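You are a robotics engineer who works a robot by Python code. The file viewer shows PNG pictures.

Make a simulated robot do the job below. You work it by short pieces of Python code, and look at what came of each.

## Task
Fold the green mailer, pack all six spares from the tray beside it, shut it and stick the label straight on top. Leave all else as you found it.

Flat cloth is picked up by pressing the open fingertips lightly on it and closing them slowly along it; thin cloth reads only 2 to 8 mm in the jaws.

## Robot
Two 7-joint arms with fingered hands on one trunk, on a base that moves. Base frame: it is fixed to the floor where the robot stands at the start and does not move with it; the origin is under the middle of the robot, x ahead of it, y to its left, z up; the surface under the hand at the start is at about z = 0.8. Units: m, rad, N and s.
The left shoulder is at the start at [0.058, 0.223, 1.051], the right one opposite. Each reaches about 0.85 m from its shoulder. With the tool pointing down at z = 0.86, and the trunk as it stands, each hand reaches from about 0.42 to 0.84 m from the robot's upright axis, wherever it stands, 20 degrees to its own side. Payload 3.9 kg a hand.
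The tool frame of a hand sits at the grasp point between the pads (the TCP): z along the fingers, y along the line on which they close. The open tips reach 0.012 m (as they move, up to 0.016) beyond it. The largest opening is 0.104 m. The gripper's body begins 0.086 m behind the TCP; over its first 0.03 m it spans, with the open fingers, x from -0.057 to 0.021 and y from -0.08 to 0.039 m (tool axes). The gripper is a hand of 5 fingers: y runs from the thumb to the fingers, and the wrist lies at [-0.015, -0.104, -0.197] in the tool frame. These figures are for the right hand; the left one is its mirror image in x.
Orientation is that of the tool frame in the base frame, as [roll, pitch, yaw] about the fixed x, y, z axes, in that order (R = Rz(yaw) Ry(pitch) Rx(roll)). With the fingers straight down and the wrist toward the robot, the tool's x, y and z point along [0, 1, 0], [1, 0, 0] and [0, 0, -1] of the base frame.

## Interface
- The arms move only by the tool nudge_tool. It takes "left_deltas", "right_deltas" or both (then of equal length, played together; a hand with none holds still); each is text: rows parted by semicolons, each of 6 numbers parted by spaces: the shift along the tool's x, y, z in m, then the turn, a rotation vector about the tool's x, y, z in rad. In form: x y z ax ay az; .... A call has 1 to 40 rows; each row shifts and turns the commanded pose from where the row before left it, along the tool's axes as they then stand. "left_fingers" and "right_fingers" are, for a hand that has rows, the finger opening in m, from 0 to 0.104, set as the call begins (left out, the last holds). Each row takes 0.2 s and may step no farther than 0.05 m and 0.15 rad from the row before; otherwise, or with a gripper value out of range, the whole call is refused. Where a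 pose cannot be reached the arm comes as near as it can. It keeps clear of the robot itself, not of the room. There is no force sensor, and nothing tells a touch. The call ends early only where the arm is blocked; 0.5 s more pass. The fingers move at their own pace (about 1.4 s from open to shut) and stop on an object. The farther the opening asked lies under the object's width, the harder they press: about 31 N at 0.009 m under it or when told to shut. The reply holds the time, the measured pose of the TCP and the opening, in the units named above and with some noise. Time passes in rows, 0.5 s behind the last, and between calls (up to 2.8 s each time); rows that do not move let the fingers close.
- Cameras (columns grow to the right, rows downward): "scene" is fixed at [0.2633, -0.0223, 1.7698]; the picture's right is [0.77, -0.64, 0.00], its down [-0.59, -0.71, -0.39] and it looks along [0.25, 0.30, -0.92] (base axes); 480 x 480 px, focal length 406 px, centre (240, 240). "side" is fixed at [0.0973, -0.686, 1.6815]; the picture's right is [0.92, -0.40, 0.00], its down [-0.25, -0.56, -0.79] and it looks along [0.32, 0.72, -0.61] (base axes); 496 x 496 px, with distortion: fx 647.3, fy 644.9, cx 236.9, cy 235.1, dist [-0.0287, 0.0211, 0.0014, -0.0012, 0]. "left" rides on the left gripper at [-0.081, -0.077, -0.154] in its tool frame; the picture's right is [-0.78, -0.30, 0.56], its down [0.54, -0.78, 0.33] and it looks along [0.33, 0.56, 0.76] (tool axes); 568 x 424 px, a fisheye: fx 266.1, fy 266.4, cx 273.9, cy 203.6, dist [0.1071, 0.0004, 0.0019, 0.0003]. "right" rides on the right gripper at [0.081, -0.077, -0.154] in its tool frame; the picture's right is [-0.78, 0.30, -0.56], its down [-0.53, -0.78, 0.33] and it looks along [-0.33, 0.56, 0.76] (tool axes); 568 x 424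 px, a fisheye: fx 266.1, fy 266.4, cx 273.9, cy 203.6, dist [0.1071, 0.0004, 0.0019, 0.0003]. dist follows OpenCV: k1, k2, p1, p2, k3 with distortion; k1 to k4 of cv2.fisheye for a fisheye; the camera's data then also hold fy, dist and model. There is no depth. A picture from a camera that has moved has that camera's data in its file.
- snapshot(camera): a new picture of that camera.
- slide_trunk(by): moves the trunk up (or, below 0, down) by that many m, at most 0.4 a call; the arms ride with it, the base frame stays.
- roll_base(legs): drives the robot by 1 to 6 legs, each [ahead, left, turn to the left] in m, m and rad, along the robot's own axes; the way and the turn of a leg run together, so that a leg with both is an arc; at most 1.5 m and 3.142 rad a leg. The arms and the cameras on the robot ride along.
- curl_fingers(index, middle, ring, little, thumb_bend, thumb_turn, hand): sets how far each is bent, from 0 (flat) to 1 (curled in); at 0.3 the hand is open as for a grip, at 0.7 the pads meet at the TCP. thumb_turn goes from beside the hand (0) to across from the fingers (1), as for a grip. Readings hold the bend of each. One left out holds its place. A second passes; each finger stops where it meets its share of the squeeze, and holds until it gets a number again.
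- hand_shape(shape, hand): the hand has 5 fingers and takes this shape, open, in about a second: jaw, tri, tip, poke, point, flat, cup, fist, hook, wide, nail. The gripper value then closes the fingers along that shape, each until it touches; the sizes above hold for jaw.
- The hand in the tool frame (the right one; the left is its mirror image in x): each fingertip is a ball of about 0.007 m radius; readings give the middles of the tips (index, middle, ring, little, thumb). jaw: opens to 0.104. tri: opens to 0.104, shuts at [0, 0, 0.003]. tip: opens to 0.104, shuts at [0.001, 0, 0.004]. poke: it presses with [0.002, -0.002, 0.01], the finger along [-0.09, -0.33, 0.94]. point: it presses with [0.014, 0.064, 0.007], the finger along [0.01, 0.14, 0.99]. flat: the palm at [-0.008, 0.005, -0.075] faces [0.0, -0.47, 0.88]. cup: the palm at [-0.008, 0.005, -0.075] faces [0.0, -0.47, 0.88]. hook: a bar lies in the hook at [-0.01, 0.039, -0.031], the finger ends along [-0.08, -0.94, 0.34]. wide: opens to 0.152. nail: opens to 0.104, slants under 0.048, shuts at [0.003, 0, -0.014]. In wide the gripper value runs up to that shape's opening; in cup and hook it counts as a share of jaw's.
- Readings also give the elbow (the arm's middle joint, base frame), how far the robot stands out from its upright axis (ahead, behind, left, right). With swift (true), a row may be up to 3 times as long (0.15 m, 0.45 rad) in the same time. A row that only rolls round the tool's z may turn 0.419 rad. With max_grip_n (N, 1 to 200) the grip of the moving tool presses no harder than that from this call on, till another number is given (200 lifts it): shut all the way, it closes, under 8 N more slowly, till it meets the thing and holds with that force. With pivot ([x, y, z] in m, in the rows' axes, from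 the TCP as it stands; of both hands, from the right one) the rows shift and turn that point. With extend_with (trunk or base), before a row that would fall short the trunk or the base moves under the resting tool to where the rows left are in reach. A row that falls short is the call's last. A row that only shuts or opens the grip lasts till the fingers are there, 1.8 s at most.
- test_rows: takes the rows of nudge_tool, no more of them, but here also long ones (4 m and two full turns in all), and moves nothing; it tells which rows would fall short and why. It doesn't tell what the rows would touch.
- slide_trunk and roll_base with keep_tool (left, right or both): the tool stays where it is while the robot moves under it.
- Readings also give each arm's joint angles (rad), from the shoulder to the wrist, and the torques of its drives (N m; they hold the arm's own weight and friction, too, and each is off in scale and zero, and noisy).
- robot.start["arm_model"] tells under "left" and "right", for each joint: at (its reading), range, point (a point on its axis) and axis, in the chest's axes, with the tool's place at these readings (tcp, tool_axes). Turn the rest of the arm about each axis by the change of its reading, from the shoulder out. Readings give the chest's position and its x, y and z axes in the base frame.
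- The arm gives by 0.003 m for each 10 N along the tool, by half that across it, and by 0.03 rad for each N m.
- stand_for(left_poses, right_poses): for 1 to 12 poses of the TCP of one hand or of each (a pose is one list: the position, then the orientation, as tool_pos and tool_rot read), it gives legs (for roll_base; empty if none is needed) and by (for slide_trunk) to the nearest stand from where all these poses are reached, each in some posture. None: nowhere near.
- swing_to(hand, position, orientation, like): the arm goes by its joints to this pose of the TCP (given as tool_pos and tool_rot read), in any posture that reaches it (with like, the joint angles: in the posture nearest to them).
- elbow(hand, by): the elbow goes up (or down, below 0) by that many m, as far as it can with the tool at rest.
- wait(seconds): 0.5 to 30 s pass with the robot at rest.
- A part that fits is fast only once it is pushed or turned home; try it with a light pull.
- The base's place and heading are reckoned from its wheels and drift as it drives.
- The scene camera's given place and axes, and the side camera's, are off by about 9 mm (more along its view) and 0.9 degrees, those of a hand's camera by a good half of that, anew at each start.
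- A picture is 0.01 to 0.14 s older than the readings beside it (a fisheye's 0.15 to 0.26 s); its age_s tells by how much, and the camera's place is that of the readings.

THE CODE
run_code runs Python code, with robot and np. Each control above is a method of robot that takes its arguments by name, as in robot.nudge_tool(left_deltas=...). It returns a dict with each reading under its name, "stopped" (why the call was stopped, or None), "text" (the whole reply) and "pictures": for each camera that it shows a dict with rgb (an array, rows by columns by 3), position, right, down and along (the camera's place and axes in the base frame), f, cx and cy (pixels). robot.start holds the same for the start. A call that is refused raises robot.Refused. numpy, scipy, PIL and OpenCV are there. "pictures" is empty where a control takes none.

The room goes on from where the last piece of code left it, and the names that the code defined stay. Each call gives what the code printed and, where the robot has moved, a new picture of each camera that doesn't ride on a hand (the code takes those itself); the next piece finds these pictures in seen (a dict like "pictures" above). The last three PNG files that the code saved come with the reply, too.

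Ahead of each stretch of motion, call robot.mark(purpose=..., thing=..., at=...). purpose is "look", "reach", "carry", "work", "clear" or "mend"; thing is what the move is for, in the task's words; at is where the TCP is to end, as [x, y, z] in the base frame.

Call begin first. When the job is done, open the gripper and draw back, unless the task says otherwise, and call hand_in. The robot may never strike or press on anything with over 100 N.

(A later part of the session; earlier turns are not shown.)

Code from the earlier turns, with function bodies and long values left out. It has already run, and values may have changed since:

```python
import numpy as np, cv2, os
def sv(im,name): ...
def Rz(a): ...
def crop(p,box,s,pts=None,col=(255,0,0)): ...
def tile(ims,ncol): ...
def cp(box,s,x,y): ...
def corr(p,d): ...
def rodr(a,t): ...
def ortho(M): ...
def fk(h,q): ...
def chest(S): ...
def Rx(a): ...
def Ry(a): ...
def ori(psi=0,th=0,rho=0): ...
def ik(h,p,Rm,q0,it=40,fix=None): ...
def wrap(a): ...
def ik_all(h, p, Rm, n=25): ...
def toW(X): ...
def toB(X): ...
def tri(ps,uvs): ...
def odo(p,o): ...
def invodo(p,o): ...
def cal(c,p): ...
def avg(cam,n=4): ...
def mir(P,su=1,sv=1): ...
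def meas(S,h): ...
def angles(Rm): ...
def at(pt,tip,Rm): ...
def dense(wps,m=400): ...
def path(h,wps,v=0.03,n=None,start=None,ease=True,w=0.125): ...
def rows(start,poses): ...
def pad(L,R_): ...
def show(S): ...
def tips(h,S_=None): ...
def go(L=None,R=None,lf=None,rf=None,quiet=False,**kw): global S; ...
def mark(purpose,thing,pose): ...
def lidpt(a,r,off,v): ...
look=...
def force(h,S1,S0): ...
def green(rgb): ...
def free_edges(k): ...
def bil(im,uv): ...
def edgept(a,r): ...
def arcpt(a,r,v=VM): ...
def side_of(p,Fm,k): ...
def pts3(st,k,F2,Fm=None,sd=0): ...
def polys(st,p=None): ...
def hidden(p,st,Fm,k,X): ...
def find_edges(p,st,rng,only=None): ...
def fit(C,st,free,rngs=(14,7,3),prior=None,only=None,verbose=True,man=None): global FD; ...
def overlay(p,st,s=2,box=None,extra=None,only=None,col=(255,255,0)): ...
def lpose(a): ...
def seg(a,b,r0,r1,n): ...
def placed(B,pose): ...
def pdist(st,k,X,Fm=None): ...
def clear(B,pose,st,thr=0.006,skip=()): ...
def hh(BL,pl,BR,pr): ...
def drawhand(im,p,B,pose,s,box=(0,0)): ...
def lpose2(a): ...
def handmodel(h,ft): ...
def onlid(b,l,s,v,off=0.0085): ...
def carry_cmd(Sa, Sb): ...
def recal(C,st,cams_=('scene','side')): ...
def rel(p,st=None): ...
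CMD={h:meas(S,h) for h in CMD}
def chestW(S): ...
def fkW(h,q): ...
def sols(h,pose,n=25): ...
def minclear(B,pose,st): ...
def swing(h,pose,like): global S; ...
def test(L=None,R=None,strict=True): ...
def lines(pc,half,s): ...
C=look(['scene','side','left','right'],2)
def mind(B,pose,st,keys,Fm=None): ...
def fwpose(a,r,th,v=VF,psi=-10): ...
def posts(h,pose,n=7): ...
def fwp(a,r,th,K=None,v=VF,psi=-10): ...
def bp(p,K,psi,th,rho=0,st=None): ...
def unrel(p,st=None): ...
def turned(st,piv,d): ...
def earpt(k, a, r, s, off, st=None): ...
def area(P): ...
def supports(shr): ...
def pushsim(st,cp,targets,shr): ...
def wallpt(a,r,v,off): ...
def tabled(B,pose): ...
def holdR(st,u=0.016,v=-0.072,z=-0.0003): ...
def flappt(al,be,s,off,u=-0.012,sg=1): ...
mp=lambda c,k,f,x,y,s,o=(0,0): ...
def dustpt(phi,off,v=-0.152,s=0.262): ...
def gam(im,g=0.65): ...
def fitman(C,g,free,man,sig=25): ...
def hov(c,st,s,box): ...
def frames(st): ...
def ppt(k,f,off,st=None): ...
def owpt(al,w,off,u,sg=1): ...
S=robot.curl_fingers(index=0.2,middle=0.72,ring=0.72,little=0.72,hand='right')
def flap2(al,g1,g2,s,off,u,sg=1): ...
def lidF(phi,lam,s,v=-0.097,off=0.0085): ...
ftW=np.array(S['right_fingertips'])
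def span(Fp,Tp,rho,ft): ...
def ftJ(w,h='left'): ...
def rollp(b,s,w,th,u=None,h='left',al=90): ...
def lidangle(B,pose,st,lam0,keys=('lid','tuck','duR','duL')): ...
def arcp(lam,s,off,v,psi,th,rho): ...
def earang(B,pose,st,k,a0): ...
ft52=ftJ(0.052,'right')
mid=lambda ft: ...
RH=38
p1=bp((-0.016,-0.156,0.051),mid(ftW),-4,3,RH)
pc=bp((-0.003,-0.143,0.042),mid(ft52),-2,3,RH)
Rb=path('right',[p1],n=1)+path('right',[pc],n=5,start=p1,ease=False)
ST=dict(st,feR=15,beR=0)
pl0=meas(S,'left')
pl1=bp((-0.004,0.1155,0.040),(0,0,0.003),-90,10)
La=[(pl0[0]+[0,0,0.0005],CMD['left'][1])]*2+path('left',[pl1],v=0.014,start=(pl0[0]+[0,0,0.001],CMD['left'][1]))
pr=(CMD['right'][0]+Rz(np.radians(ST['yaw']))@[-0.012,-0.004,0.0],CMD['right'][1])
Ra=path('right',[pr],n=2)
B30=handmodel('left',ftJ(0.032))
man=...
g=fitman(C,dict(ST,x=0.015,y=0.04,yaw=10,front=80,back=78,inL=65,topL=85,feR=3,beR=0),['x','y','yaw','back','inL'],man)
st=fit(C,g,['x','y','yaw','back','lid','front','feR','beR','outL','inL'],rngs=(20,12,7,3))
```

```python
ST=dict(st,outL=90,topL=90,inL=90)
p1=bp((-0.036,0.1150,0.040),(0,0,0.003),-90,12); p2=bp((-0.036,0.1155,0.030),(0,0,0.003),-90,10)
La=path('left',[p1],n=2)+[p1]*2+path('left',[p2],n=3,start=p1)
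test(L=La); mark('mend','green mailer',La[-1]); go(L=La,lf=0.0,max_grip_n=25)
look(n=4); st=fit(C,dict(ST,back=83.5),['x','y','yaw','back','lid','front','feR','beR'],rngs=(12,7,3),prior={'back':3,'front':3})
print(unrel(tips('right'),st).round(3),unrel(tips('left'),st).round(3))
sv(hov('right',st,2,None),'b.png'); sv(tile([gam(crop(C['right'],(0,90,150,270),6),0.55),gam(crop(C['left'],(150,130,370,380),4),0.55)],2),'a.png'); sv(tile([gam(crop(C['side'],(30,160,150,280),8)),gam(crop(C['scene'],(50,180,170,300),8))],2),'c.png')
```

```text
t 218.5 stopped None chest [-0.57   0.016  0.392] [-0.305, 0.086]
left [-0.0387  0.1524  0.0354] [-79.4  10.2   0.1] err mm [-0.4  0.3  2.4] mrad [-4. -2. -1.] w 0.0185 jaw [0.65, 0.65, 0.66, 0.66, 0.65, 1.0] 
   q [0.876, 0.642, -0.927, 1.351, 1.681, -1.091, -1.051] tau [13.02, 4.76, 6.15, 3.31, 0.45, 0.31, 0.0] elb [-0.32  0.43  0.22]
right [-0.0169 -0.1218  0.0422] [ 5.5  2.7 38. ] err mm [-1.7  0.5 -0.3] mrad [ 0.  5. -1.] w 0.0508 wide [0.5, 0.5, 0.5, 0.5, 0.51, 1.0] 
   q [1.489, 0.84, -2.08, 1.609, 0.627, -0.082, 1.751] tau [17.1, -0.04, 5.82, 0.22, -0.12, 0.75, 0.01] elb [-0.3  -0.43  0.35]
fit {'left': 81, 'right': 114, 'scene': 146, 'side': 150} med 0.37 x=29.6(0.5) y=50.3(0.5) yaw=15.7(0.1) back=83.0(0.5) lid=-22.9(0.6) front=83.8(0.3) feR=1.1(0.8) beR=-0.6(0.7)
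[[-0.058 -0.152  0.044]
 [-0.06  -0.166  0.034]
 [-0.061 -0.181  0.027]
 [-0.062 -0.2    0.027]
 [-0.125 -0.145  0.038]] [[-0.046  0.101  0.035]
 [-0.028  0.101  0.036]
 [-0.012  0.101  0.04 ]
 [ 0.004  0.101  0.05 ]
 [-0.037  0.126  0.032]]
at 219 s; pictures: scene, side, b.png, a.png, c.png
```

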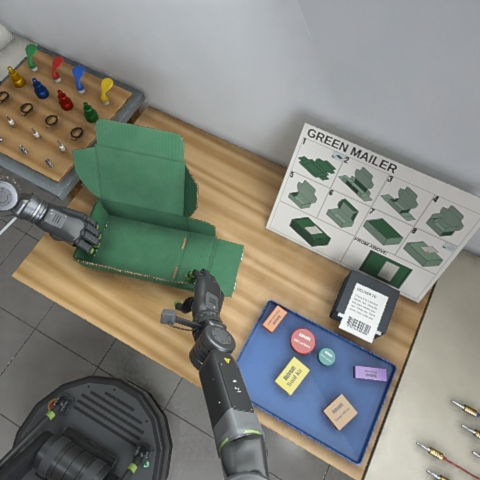

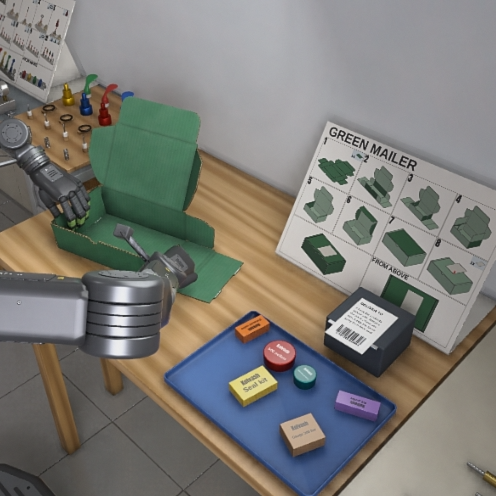

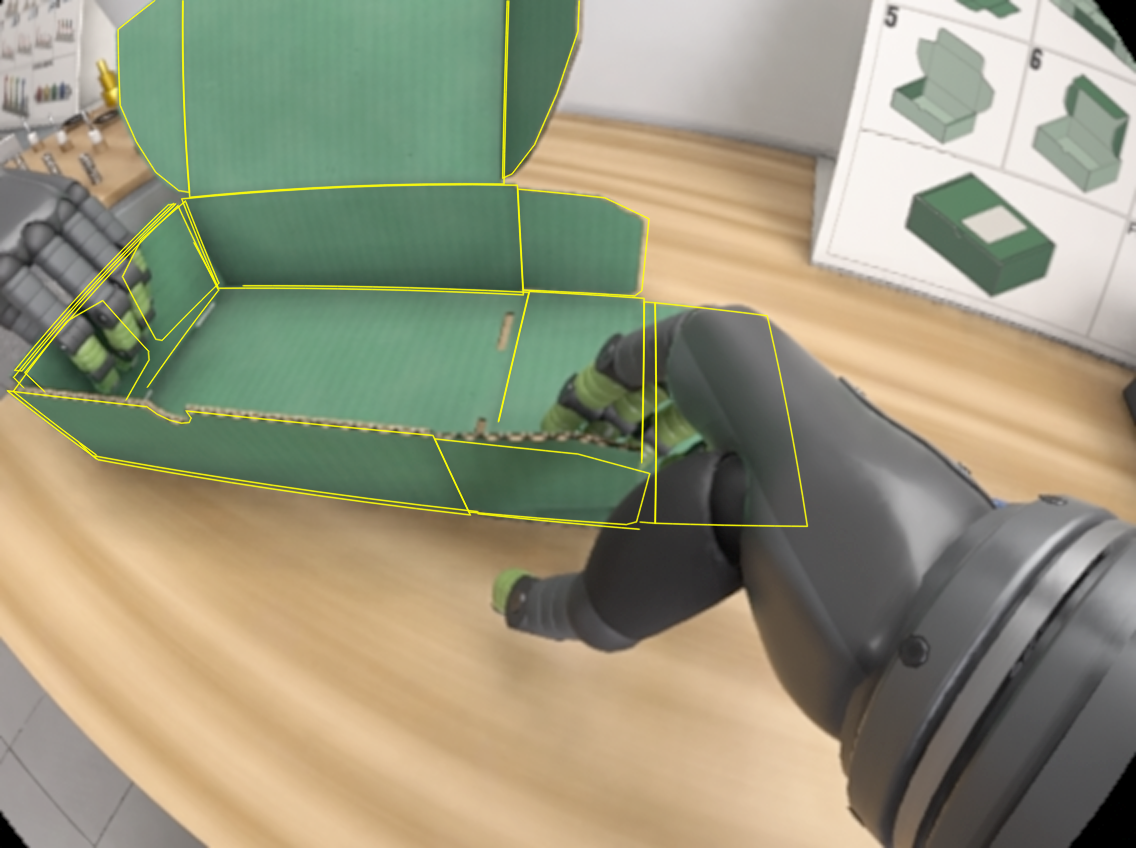

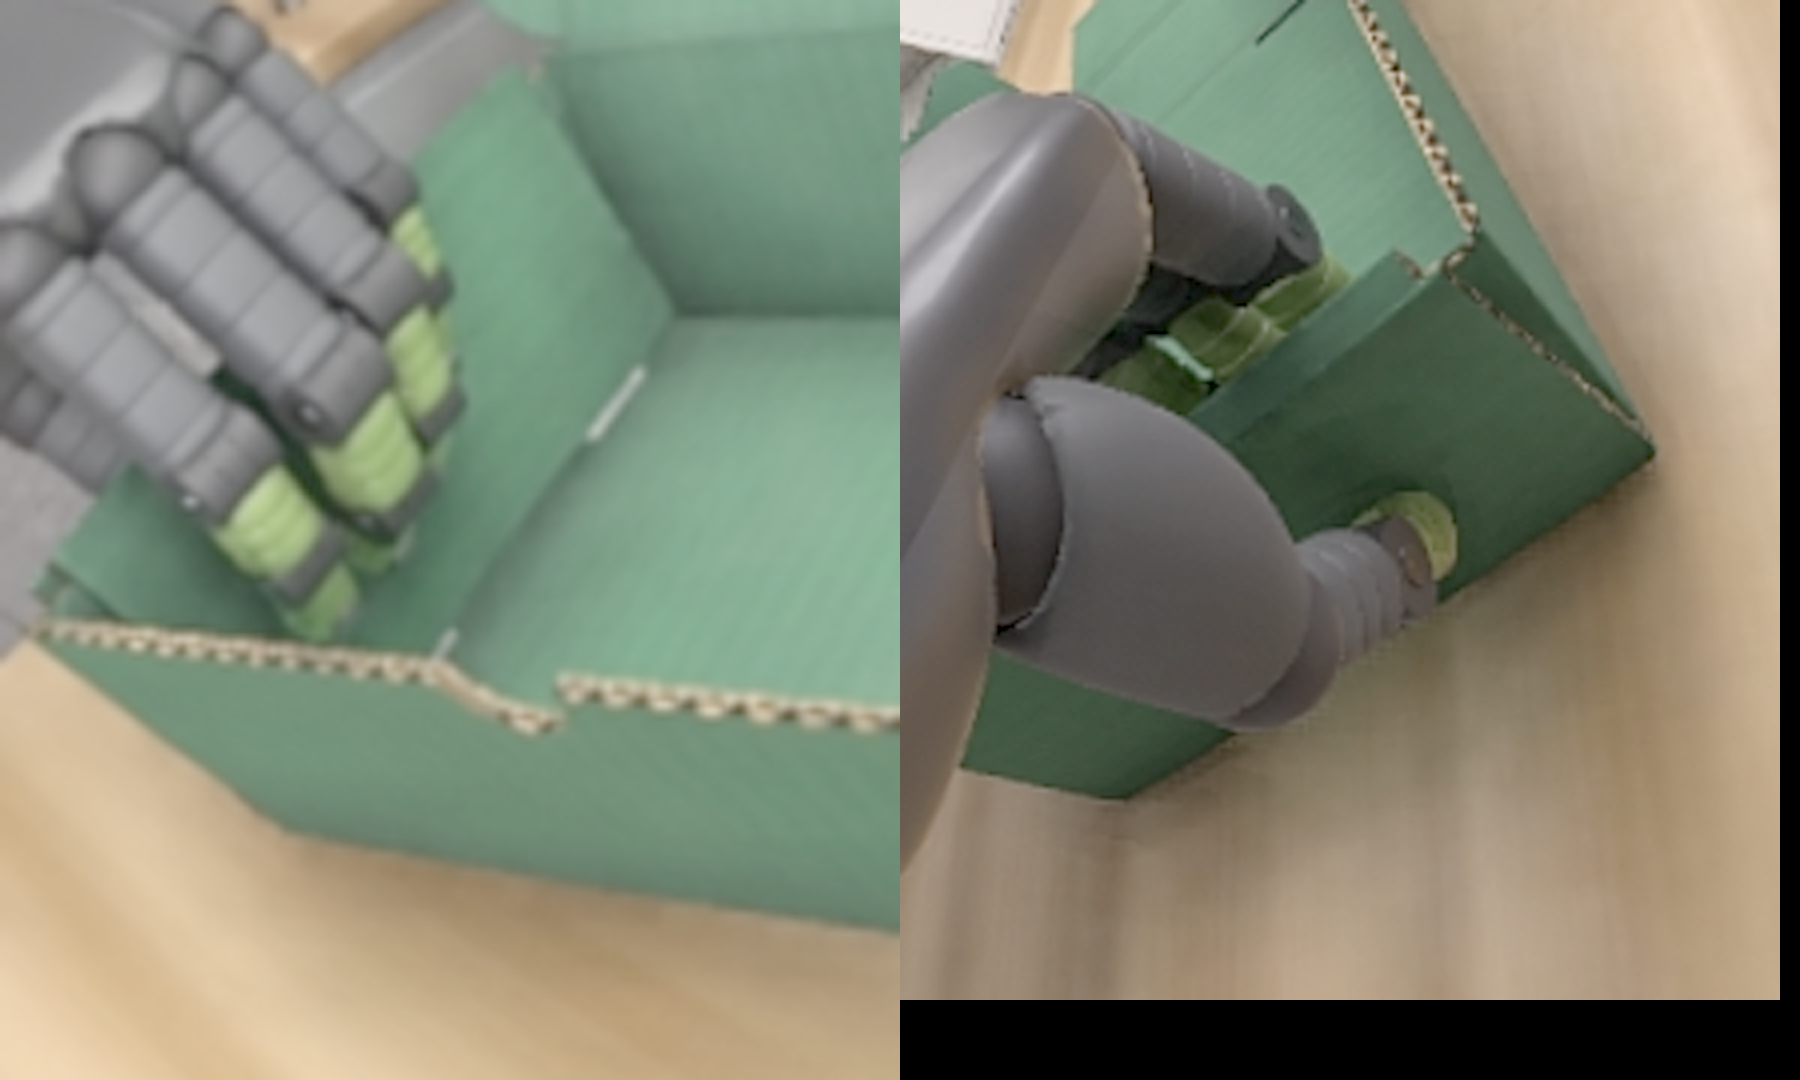

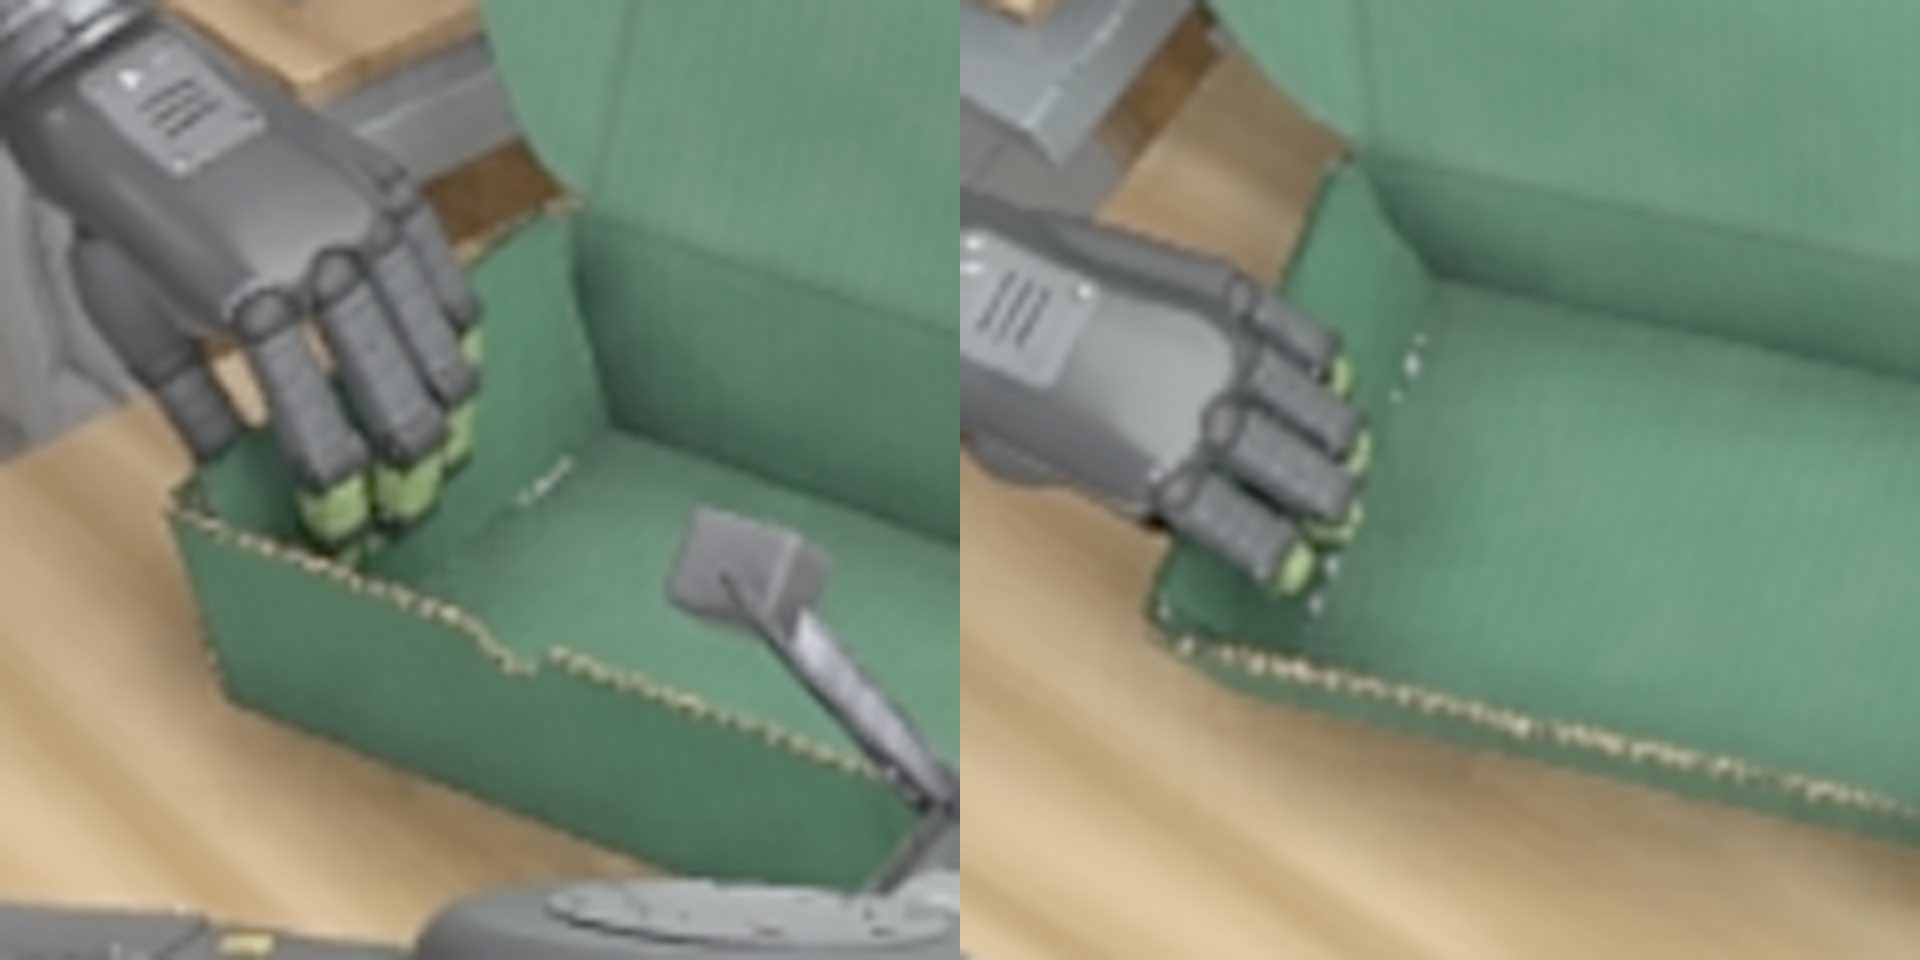

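```python
ST=dict(st)
pm=meas(S,'left'); ft=np.array(S['left_fingertips']); thp=pm[0]+pm[1]@ft[4]
p1=at(thp+[0,0,0.002],ft[4],ori(-82,19,0)); p1=(p1[0]+Rz(np.radians(ST['yaw']))@[0,0.002,0],p1[1])
La=path('left',[p1],n=4)+[p1]*3
c0=CMD['right']; Ra=path('right',[(c0[0]+[0.012,-0.005,0.045],c0[1]),(c0[0]+[0.005,0.01,0.10],ori(18,12,30))],n=7)
B52=handmodel('right',S['right_fingertips']); print([clear(B52,p,ST,0.004) for p in Ra])
test(L=La,R=Ra); mark('mend','green mailer',La[-1]); go(L=La,R=Ra,lf=0.0)
look(n=4); st=fit(C,dict(ST),['x','y','yaw','back','lid','front','feR','beR'],rngs=(20,12,7,3),prior={'back':3,'front':3})
print(unrel(tips('left'),st).round(3))
sv(hov('right',st,2,None),'b.png'); sv(gam(crop(C['left'],(150,130,370,380),4),0.55),'a.png'); sv(tile([gam(crop(C['side'],(30,160,150,280),8)),gam(crop(C['scene'],(50,180,170,300),8))],2),'c.png')
```

```text
[[], [], [], [], [], [], []]
t 220.2 stopped None chest [-0.57   0.016  0.392] [-0.305, 0.086]
left [-0.0407  0.1581  0.0393] [-82.   19.    0.1] err mm [-1.   3.3  0.6] mrad [ 0. -1.  0.] w 0.0175 jaw [0.65, 0.65, 0.66, 0.66, 0.65, 1.0] 
   q [0.808, 0.639, -0.829, 1.286, 1.841, -1.124, -1.25] tau [14.53, 3.89, 6.18, 3.83, 0.99, 0.28, 0.02] elb [-0.34  0.42  0.21]
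right [-0.0114 -0.1112  0.1418] [18.  11.6 30. ] err mm [-1.2  1.1 -0.7] mrad [-3.  6. -0.] w 0.0508 wide [0.5, 0.5, 0.5, 0.5, 0.51, 1.0] 
   q [1.902, 0.796, -2.361, 1.73, 0.663, -0.002, 1.681] tau [17.51, -2.11, 5.49, -1.19, -0.06, 0.59, 0.01] elb [-0.29 -0.43  0.45]
fit {'left': 30, 'right': 82, 'scene': 82, 'side': 72} med 0.58 x=25.4(0.6) y=68.9(0.6) yaw=13.9(0.1) back=81.3(0.8) lid=-20.0(1.1) front=82.7(0.5) feR=-4.9(0.7) beR=-13.0(1.8)
[[-0.052  0.088  0.042]
 [-0.033  0.087  0.041]
 [-0.017  0.087  0.045]
 [-0.001  0.089  0.055]
 [-0.041  0.111  0.036]]
at 220 s; pictures: scene, side, b.png, a.png, c.png
```

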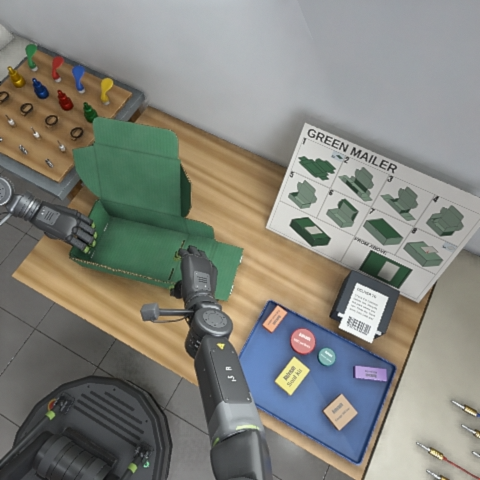

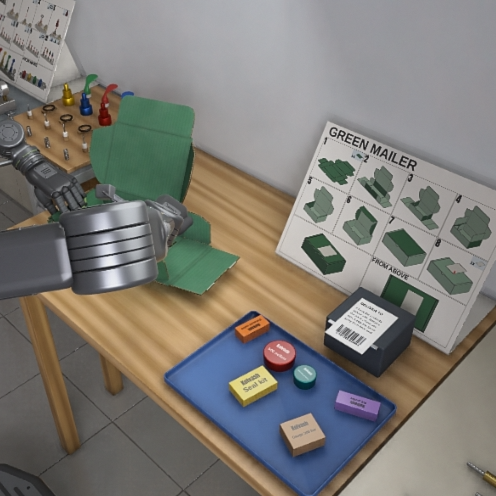

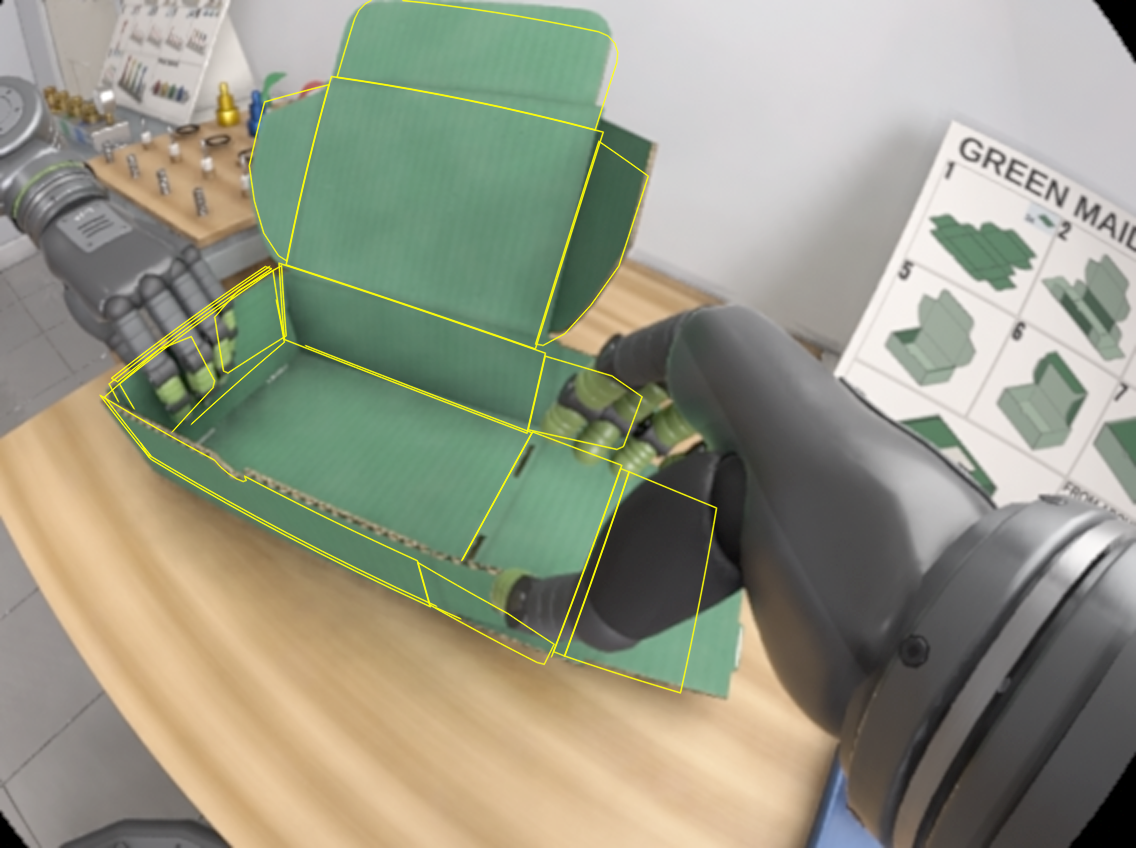

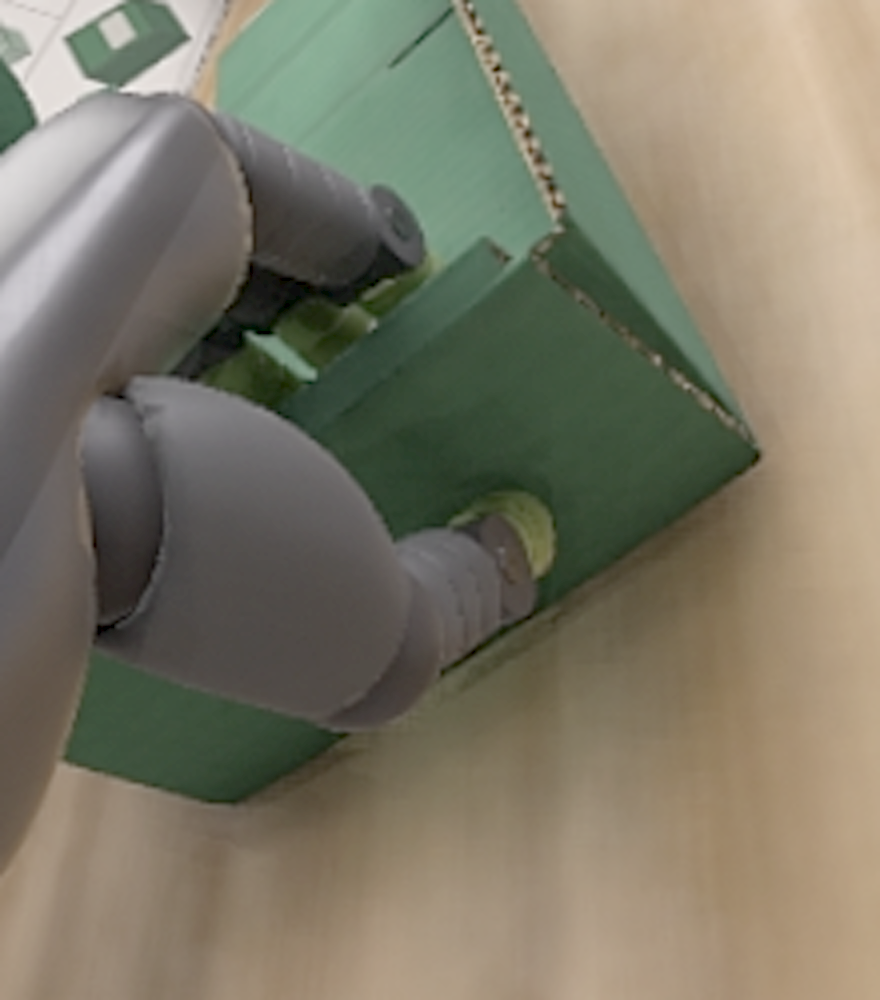

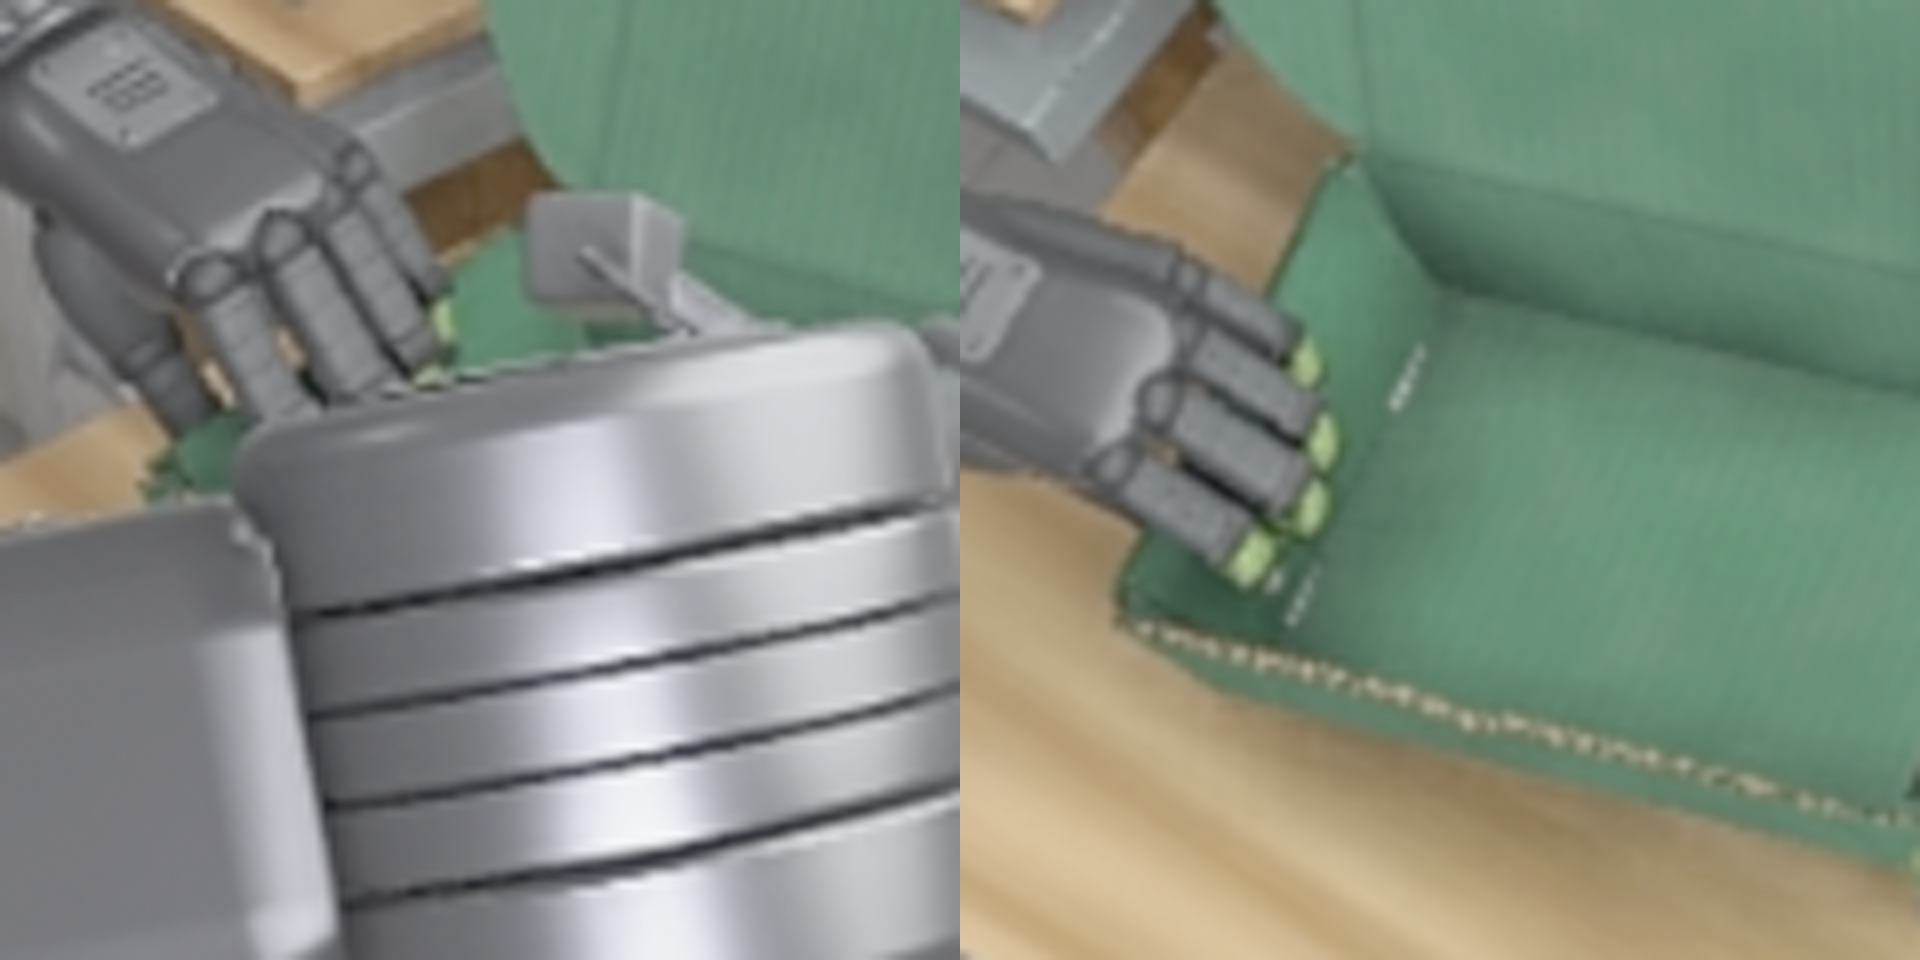

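```python
st=fit(C,dict(ST,rol=-7,z=0.014,yaw=14,x=0.026,y=0.056),['x','y','yaw','z','rol','pit','back','lid','front'],rngs=(20,12,7,3),prior={'back':3,'front':3,'pit':3})
pm=meas(S,'left'); Fb=frames(st)['base']; hrel=(Fb[0].T@(pm[0]-Fb[1]),Fb[0].T@pm[1]); print(hrel[0].round(4),angles(hrel[1]))
SN=dict(ST,x=-0.028,y=0.045,yaw=0.0,feR=0,beR=0); Fn=frames(SN)['base']
pflat=(Fn[0]@hrel[0]+Fn[1]+[0,0,0.001],Fn[0]@hrel[1]); print(pflat[0],angles(pflat[1]))
ft50=ftJ(0.05,'right'); B50=handmodel('right',ft50); plow=bp((hrel[0][0],0.1135,0.022),(0,0,0.003),-95,5,st=SN)
BLc=handmodel('left',ftJ(0.009)); print(clear(BLc,plow,SN,0.004))
for ps in(90,70,50):
  for th in(15,30):
    p=bp((0.048,0.1115,0.080),ft50[0],ps,th,st=SN); print(ps,th,clear(B50,p,SN,0.006),hh(BLc,plow,B50,p))
La=path('left',[pflat],v=0.012,w=0.05)
hv=bp((0.035,0.075,0.135),ft50[0],62,24,st=SN)
Ra=path('right',[((CMD['right'][0]+hv[0])/2+[-0.02,0,0.015],ori(40,18,14)),hv],n=max(len(La),9))
pr=bp((0.05,0.1115,0.080),ft50[0],70,24,st=SN)
test(L=La+[La[-1]]*3+path('left',[plow],start=pflat),R=Ra+path('right',[pr],start=hv),strict=False); posts('right',pr,7)
```

```text
fit {'left': 94, 'right': 125, 'scene': 144, 'side': 128} med 0.45 x=21.4(0.5) y=49.6(0.5) yaw=12.9(0.1) z=12.9(0.6) rol=-4.5(0.1) pit=2.3(0.3) back=83.9(0.5) lid=-23.1(0.6) front=82.7(0.5)
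[-0.0373  0.1174  0.0329] [-95.5  14.3   2. ]
[-0.06533695  0.16240254  0.03400874] [-95.5  14.3   2. ]
['index_tip/feL 4', 'index_tip/inL 0', 'middle_tip/inL 2', 'thumb_tip/feL 2', 'thumb_tip/outL -2']
90 15 ['index_tip/beL 2', 'index_tip/outL 3', 'index_tip/topL -0', 'index_tip/inL 1', 'middle_tip/beL 3', 'middle_tip/outL 2', 'middle_tip/topL -1', 'middle_tip/inL 0', 'ring_tip/back 5', 'ring_tip/lid 2', 'ring_tip/duL 1', 'ring_tip/topL 6', 'ring/duL 6', 'little_tip/lid -5', 'little_tip/duL -5', 'little/lid 2', 'little/duL 1'] (0.015, 'palm', 'index')
90 30 ['index_tip/beL 2', 'index_tip/outL 3', 'index_tip/topL -0', 'index_tip/inL 1', 'middle_tip/beL 3', 'middle_tip/outL 2', 'middle_tip/topL -1', 'middle_tip/inL 0', 'ring_tip/back 5', 'ring_tip/lid 1', 'ring_tip/duL 1', 'ring_tip/topL 6', 'little_tip/lid -6', 'little_tip/duL -2', 'little/lid 0', 'little/duL 1', 'wrist/duR -6'] (0.017, 'palm', 'index')
70 15 ['index_tip/beL 2', 'index_tip/outL 3', 'index_tip/topL -0', 'index_tip/inL 1', 'middle_tip/beL 5', 'middle_tip/topL 1', 'middle_tip/inL 2', 'ring_tip/back 6', 'ring_tip/lid 3', 'ring_tip/duL 5', 'ring/lid 5', 'ring/duL 5', 'little_tip/lid -1', 'little/lid 3'] (0.016, 'palm', 'index')
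70 30 ['index_tip/beL 2', 'index_tip/outL 3', 'index_tip/topL -0', 'index_tip/inL 1', 'middle_tip/beL 5', 'middle_tip/topL 1', 'middle_tip/inL 2', 'ring_tip/back 6', 'ring_tip/lid 3', 'ring_tip/duL 6', 'little_tip/lid -1', 'little/lid 5'] (0.015, 'palm', 'index')
50 15 ['index_tip/beL 2', 'index_tip/outL 3', 'index_tip/topL -0', 'index_tip/inL 1', 'middle_tip/topL 5', 'middle_tip/inL 5'] (0.007, 'little', 'thumb_tip')
50 30 ['index_tip/beL 2', 'index_tip/outL 3', 'index_tip/topL -0', 'index_tip/inL 1', 'middle_tip/topL 5', 'middle_tip/inL 5'] (0.009, 'little', 'thumb_tip')
every row is in reach
    [ 1.69  0.02 -2.5   1.11  1.1   0.41  0.85] 0.07 | [-2.05 -0.41 -2.29] 0.07
    [ 1.47  0.19 -2.    1.11 -0.15  0.26  1.68] 0.57 | [ 2.99 -0.26 -1.46] -0.13
    [ 1.21  0.24 -1.5   1.11 -1.19  0.44  2.31] 0.64 | [ 1.95 -0.44 -0.83] 0.64
    [ 0.96  0.16 -1.    1.11 -1.68  0.72  2.38] 0.56 | [ 1.46 -0.72 -0.76] 0.56
    [ 0.77 -0.05 -0.5   1.11 -2.08  1.01  2.26] 0.35 | [ 1.06 -1.01 -0.88] 0.35
    [ 0.69 -0.34  0.    1.11 -2.48  1.26  2.03] 0.06 | [ 0.66 -1.26 -1.11] 0.06
    [ 0.77 -0.6   0.5   1.11 -2.87  1.39  1.76] -0.20 | [ 0.27 -1.39 -1.38] -0.20
at 220 s; pictures: scene, side
```

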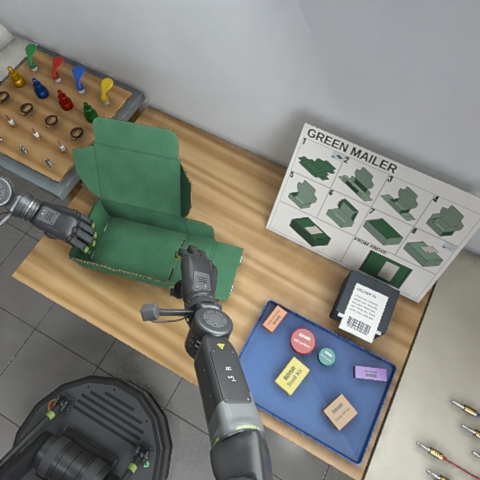

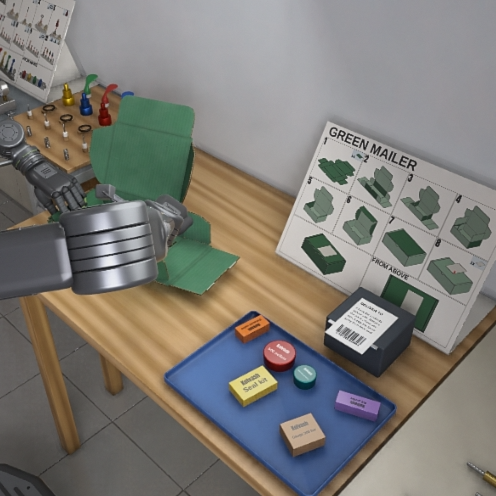

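```python
hv=bp((0.028,0.07,0.135),ft50[0],58,22,st=SN)
Ra=path('right',[((CMD['right'][0]+hv[0])/2+[-0.02,0,0.015],ori(38,17,14)),hv],n=max(len(La),9))
plow=bp((hrel[0][0],0.114,0.0205),(0,0,0.003),-95,5,st=SN); pfin=bp((hrel[0][0],0.117,0.0225),(0,0,0.003),-95,6,st=SN)
Lb=[pflat]+path('left',[plow],n=3,start=pflat); Lc=path('left',[pfin],n=3,start=plow)+[pfin]*2
test(L=La+Lb+Lc,R=Ra)
mark('mend','green mailer',La[-1]); go(L=La,R=Ra,quiet=True)
go(L=Lb,lf=0.026,quiet=True); print(S['left_gripper_width'],S['left_bend'])
mark('work','green mailer',Lc[-1]); go(L=Lc,lf=0.0,max_grip_n=25)
look(n=4); st=fit(C,dict(SN),['x','y','yaw','back','lid','front','feR','beR'],rngs=(25,14,7,3),prior={'back':3,'front':3})
print(unrel(tips('left'),st).round(3))
sv(hov('right',st,2,None),'b.png'); sv(hov('left',st,2,None),'a.png'); sv(tile([hov('side',st,3,(20,90,300,350)),hov('scene',st,3,(30,110,310,390))],2),'c.png')
```

```text
0.0248 [0.59, 0.6, 0.62, 0.62, 0.63, 1.0]
t 226.3 stopped None chest [-0.57   0.017  0.388] [-0.305, 0.086]
left [-0.0661  0.1633  0.0258] [-95.2   6.   -0.2] err mm [-0.7  1.   0.3] mrad [ 0.  4. -4.] w 0.0157 jaw [0.65, 0.66, 0.65, 0.66, 0.67, 1.0] 
   q [0.927, 0.621, -0.981, 1.304, 1.724, -1.285, -1.257] tau [14.84, 3.42, 6.28, 3.65, 0.8, 0.23, 0.03] elb [-0.31  0.42  0.22]
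right [-0.0123  0.0855  0.1266] [57.5 21.7  0.2] err mm [-1.  -0.   0.3] mrad [-2.  6. -7.] w 0.0508 wide [0.5, 0.5, 0.5, 0.5, 0.51, 1.0] 
   q [1.745, 0.342, -2.157, 1.569, 0.304, -0.122, 1.504] tau [19.62, 0.15, 5.96, -1.47, -0.09, 0.1, 0.05] elb [-0.22 -0.3   0.42]
fit {'left': 78, 'right': 73, 'scene': 153, 'side': 146} med 0.32 x=-21.8(0.5) y=42.1(0.6) yaw=1.9(0.1) back=83.0(0.4) lid=-23.3(0.5) front=86.2(0.3) feR=0.6(0.7) beR=-0.5(0.5)
[[-0.048  0.109  0.025]
 [-0.031  0.107  0.024]
 [-0.015  0.106  0.026]
 [ 0.001  0.104  0.039]
 [-0.039  0.127  0.026]]
at 226 s; pictures: scene, side, b.png, a.png, c.png
```

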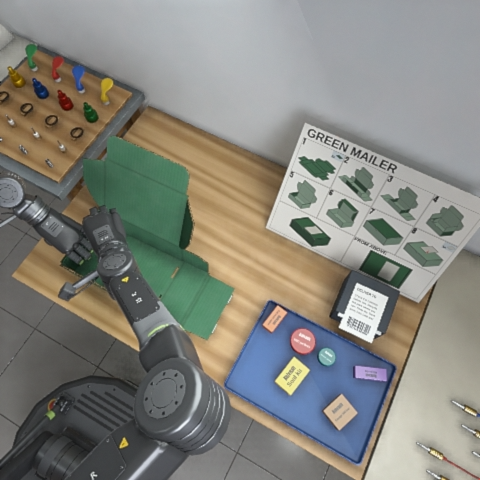

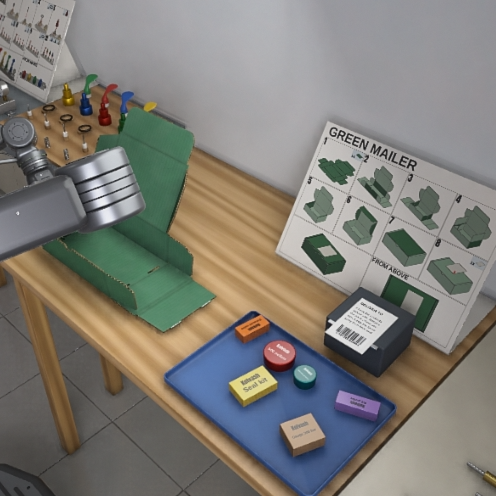

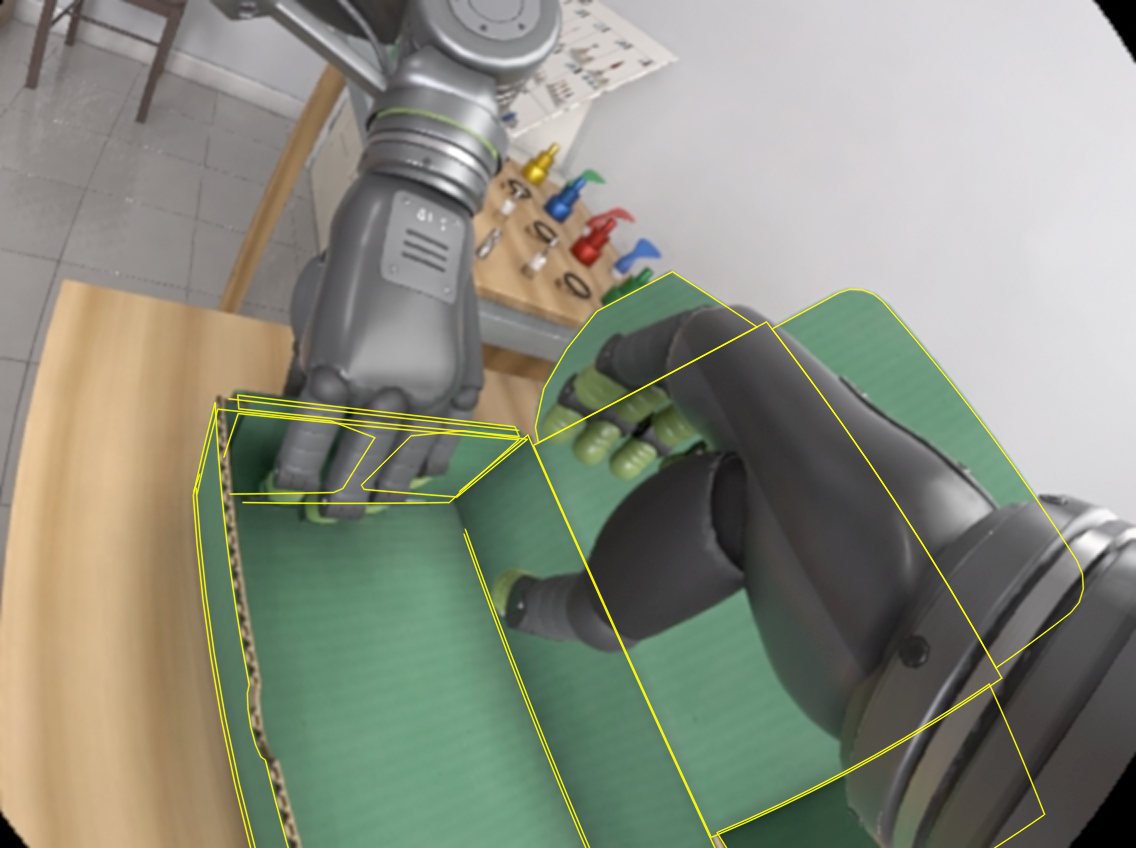

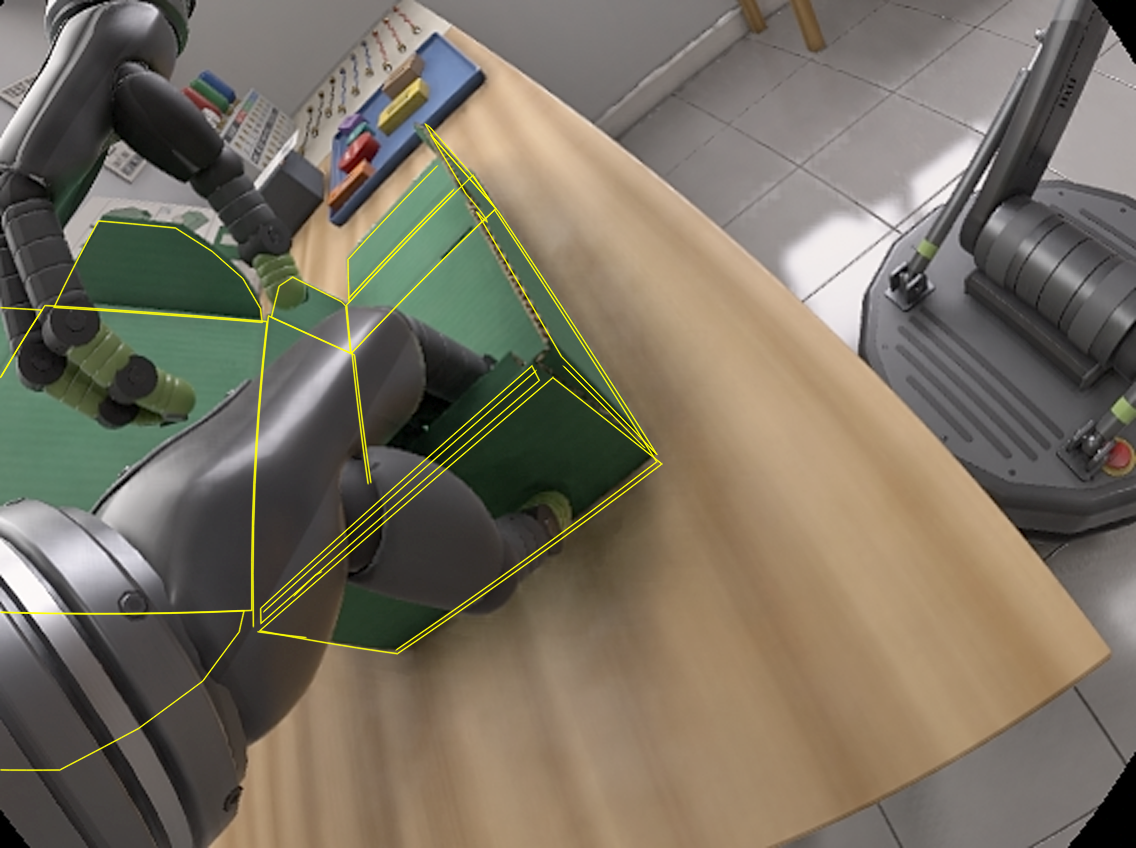

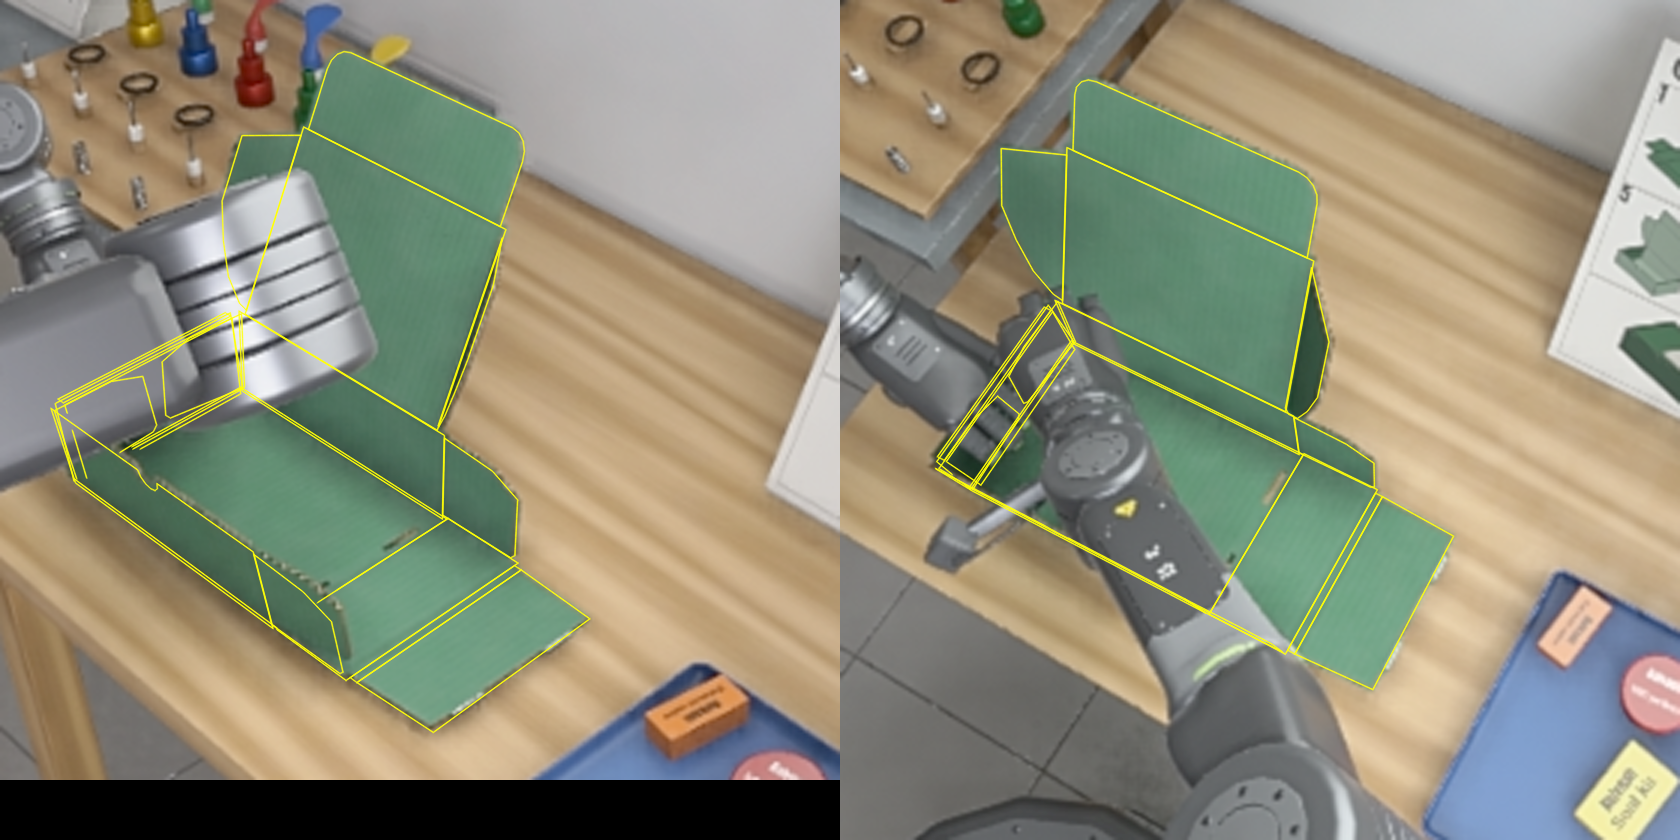

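```python
print(S['left_fingertips'],S['left_gripper_width'])
look(n=8); 
s1=fit(C,dict(st),['x','y','yaw','z','rol','pit','back','lid','front','feR'],rngs=(10,5,3),prior={'rol':3,'pit':3,'z':0.005,'back':3,'front':3})
Fb=frames(s1)['base']; print(((tips('left')-Fb[1])@Fb[0]).round(4))
bx=(95,180,285,280)
sv(tile([gam(crop(C['right'],bx,8),0.5),gam(overlay(C['right'],s1,8,bx),0.5)],1),'b.png')
sv(tile([gam(crop(C['left'],(150,140,350,340),5),0.5),hov('left',s1,5,(150,140,350,340))],2),'a.png')
```

```text
[[-0.0058, 0.0147, 0.0024], [0.011, 0.0139, 0.0031], [0.0275, 0.0129, 0.0009], [0.0427, 0.0146, -0.0121], [0.0002, -0.0043, -0.0011]] 0.0157
fit {'left': 80, 'right': 71, 'scene': 154, 'side': 150} med 0.26 x=-23.0(0.6) y=41.3(0.6) yaw=1.9(0.1) z=1.5(0.6) rol=-0.1(0.1) pit=1.6(0.3) back=83.8(0.4) lid=-22.4(0.6) front=84.6(0.5) feR=0.0(0.8)
[[-0.0472  0.1093  0.021 ]
 [-0.0304  0.1079  0.0206]
 [-0.014   0.1071  0.0231]
 [ 0.0007  0.1048  0.0366]
 [-0.0389  0.1276  0.0228]]
at 226 s; pictures: b.png, a.png
```

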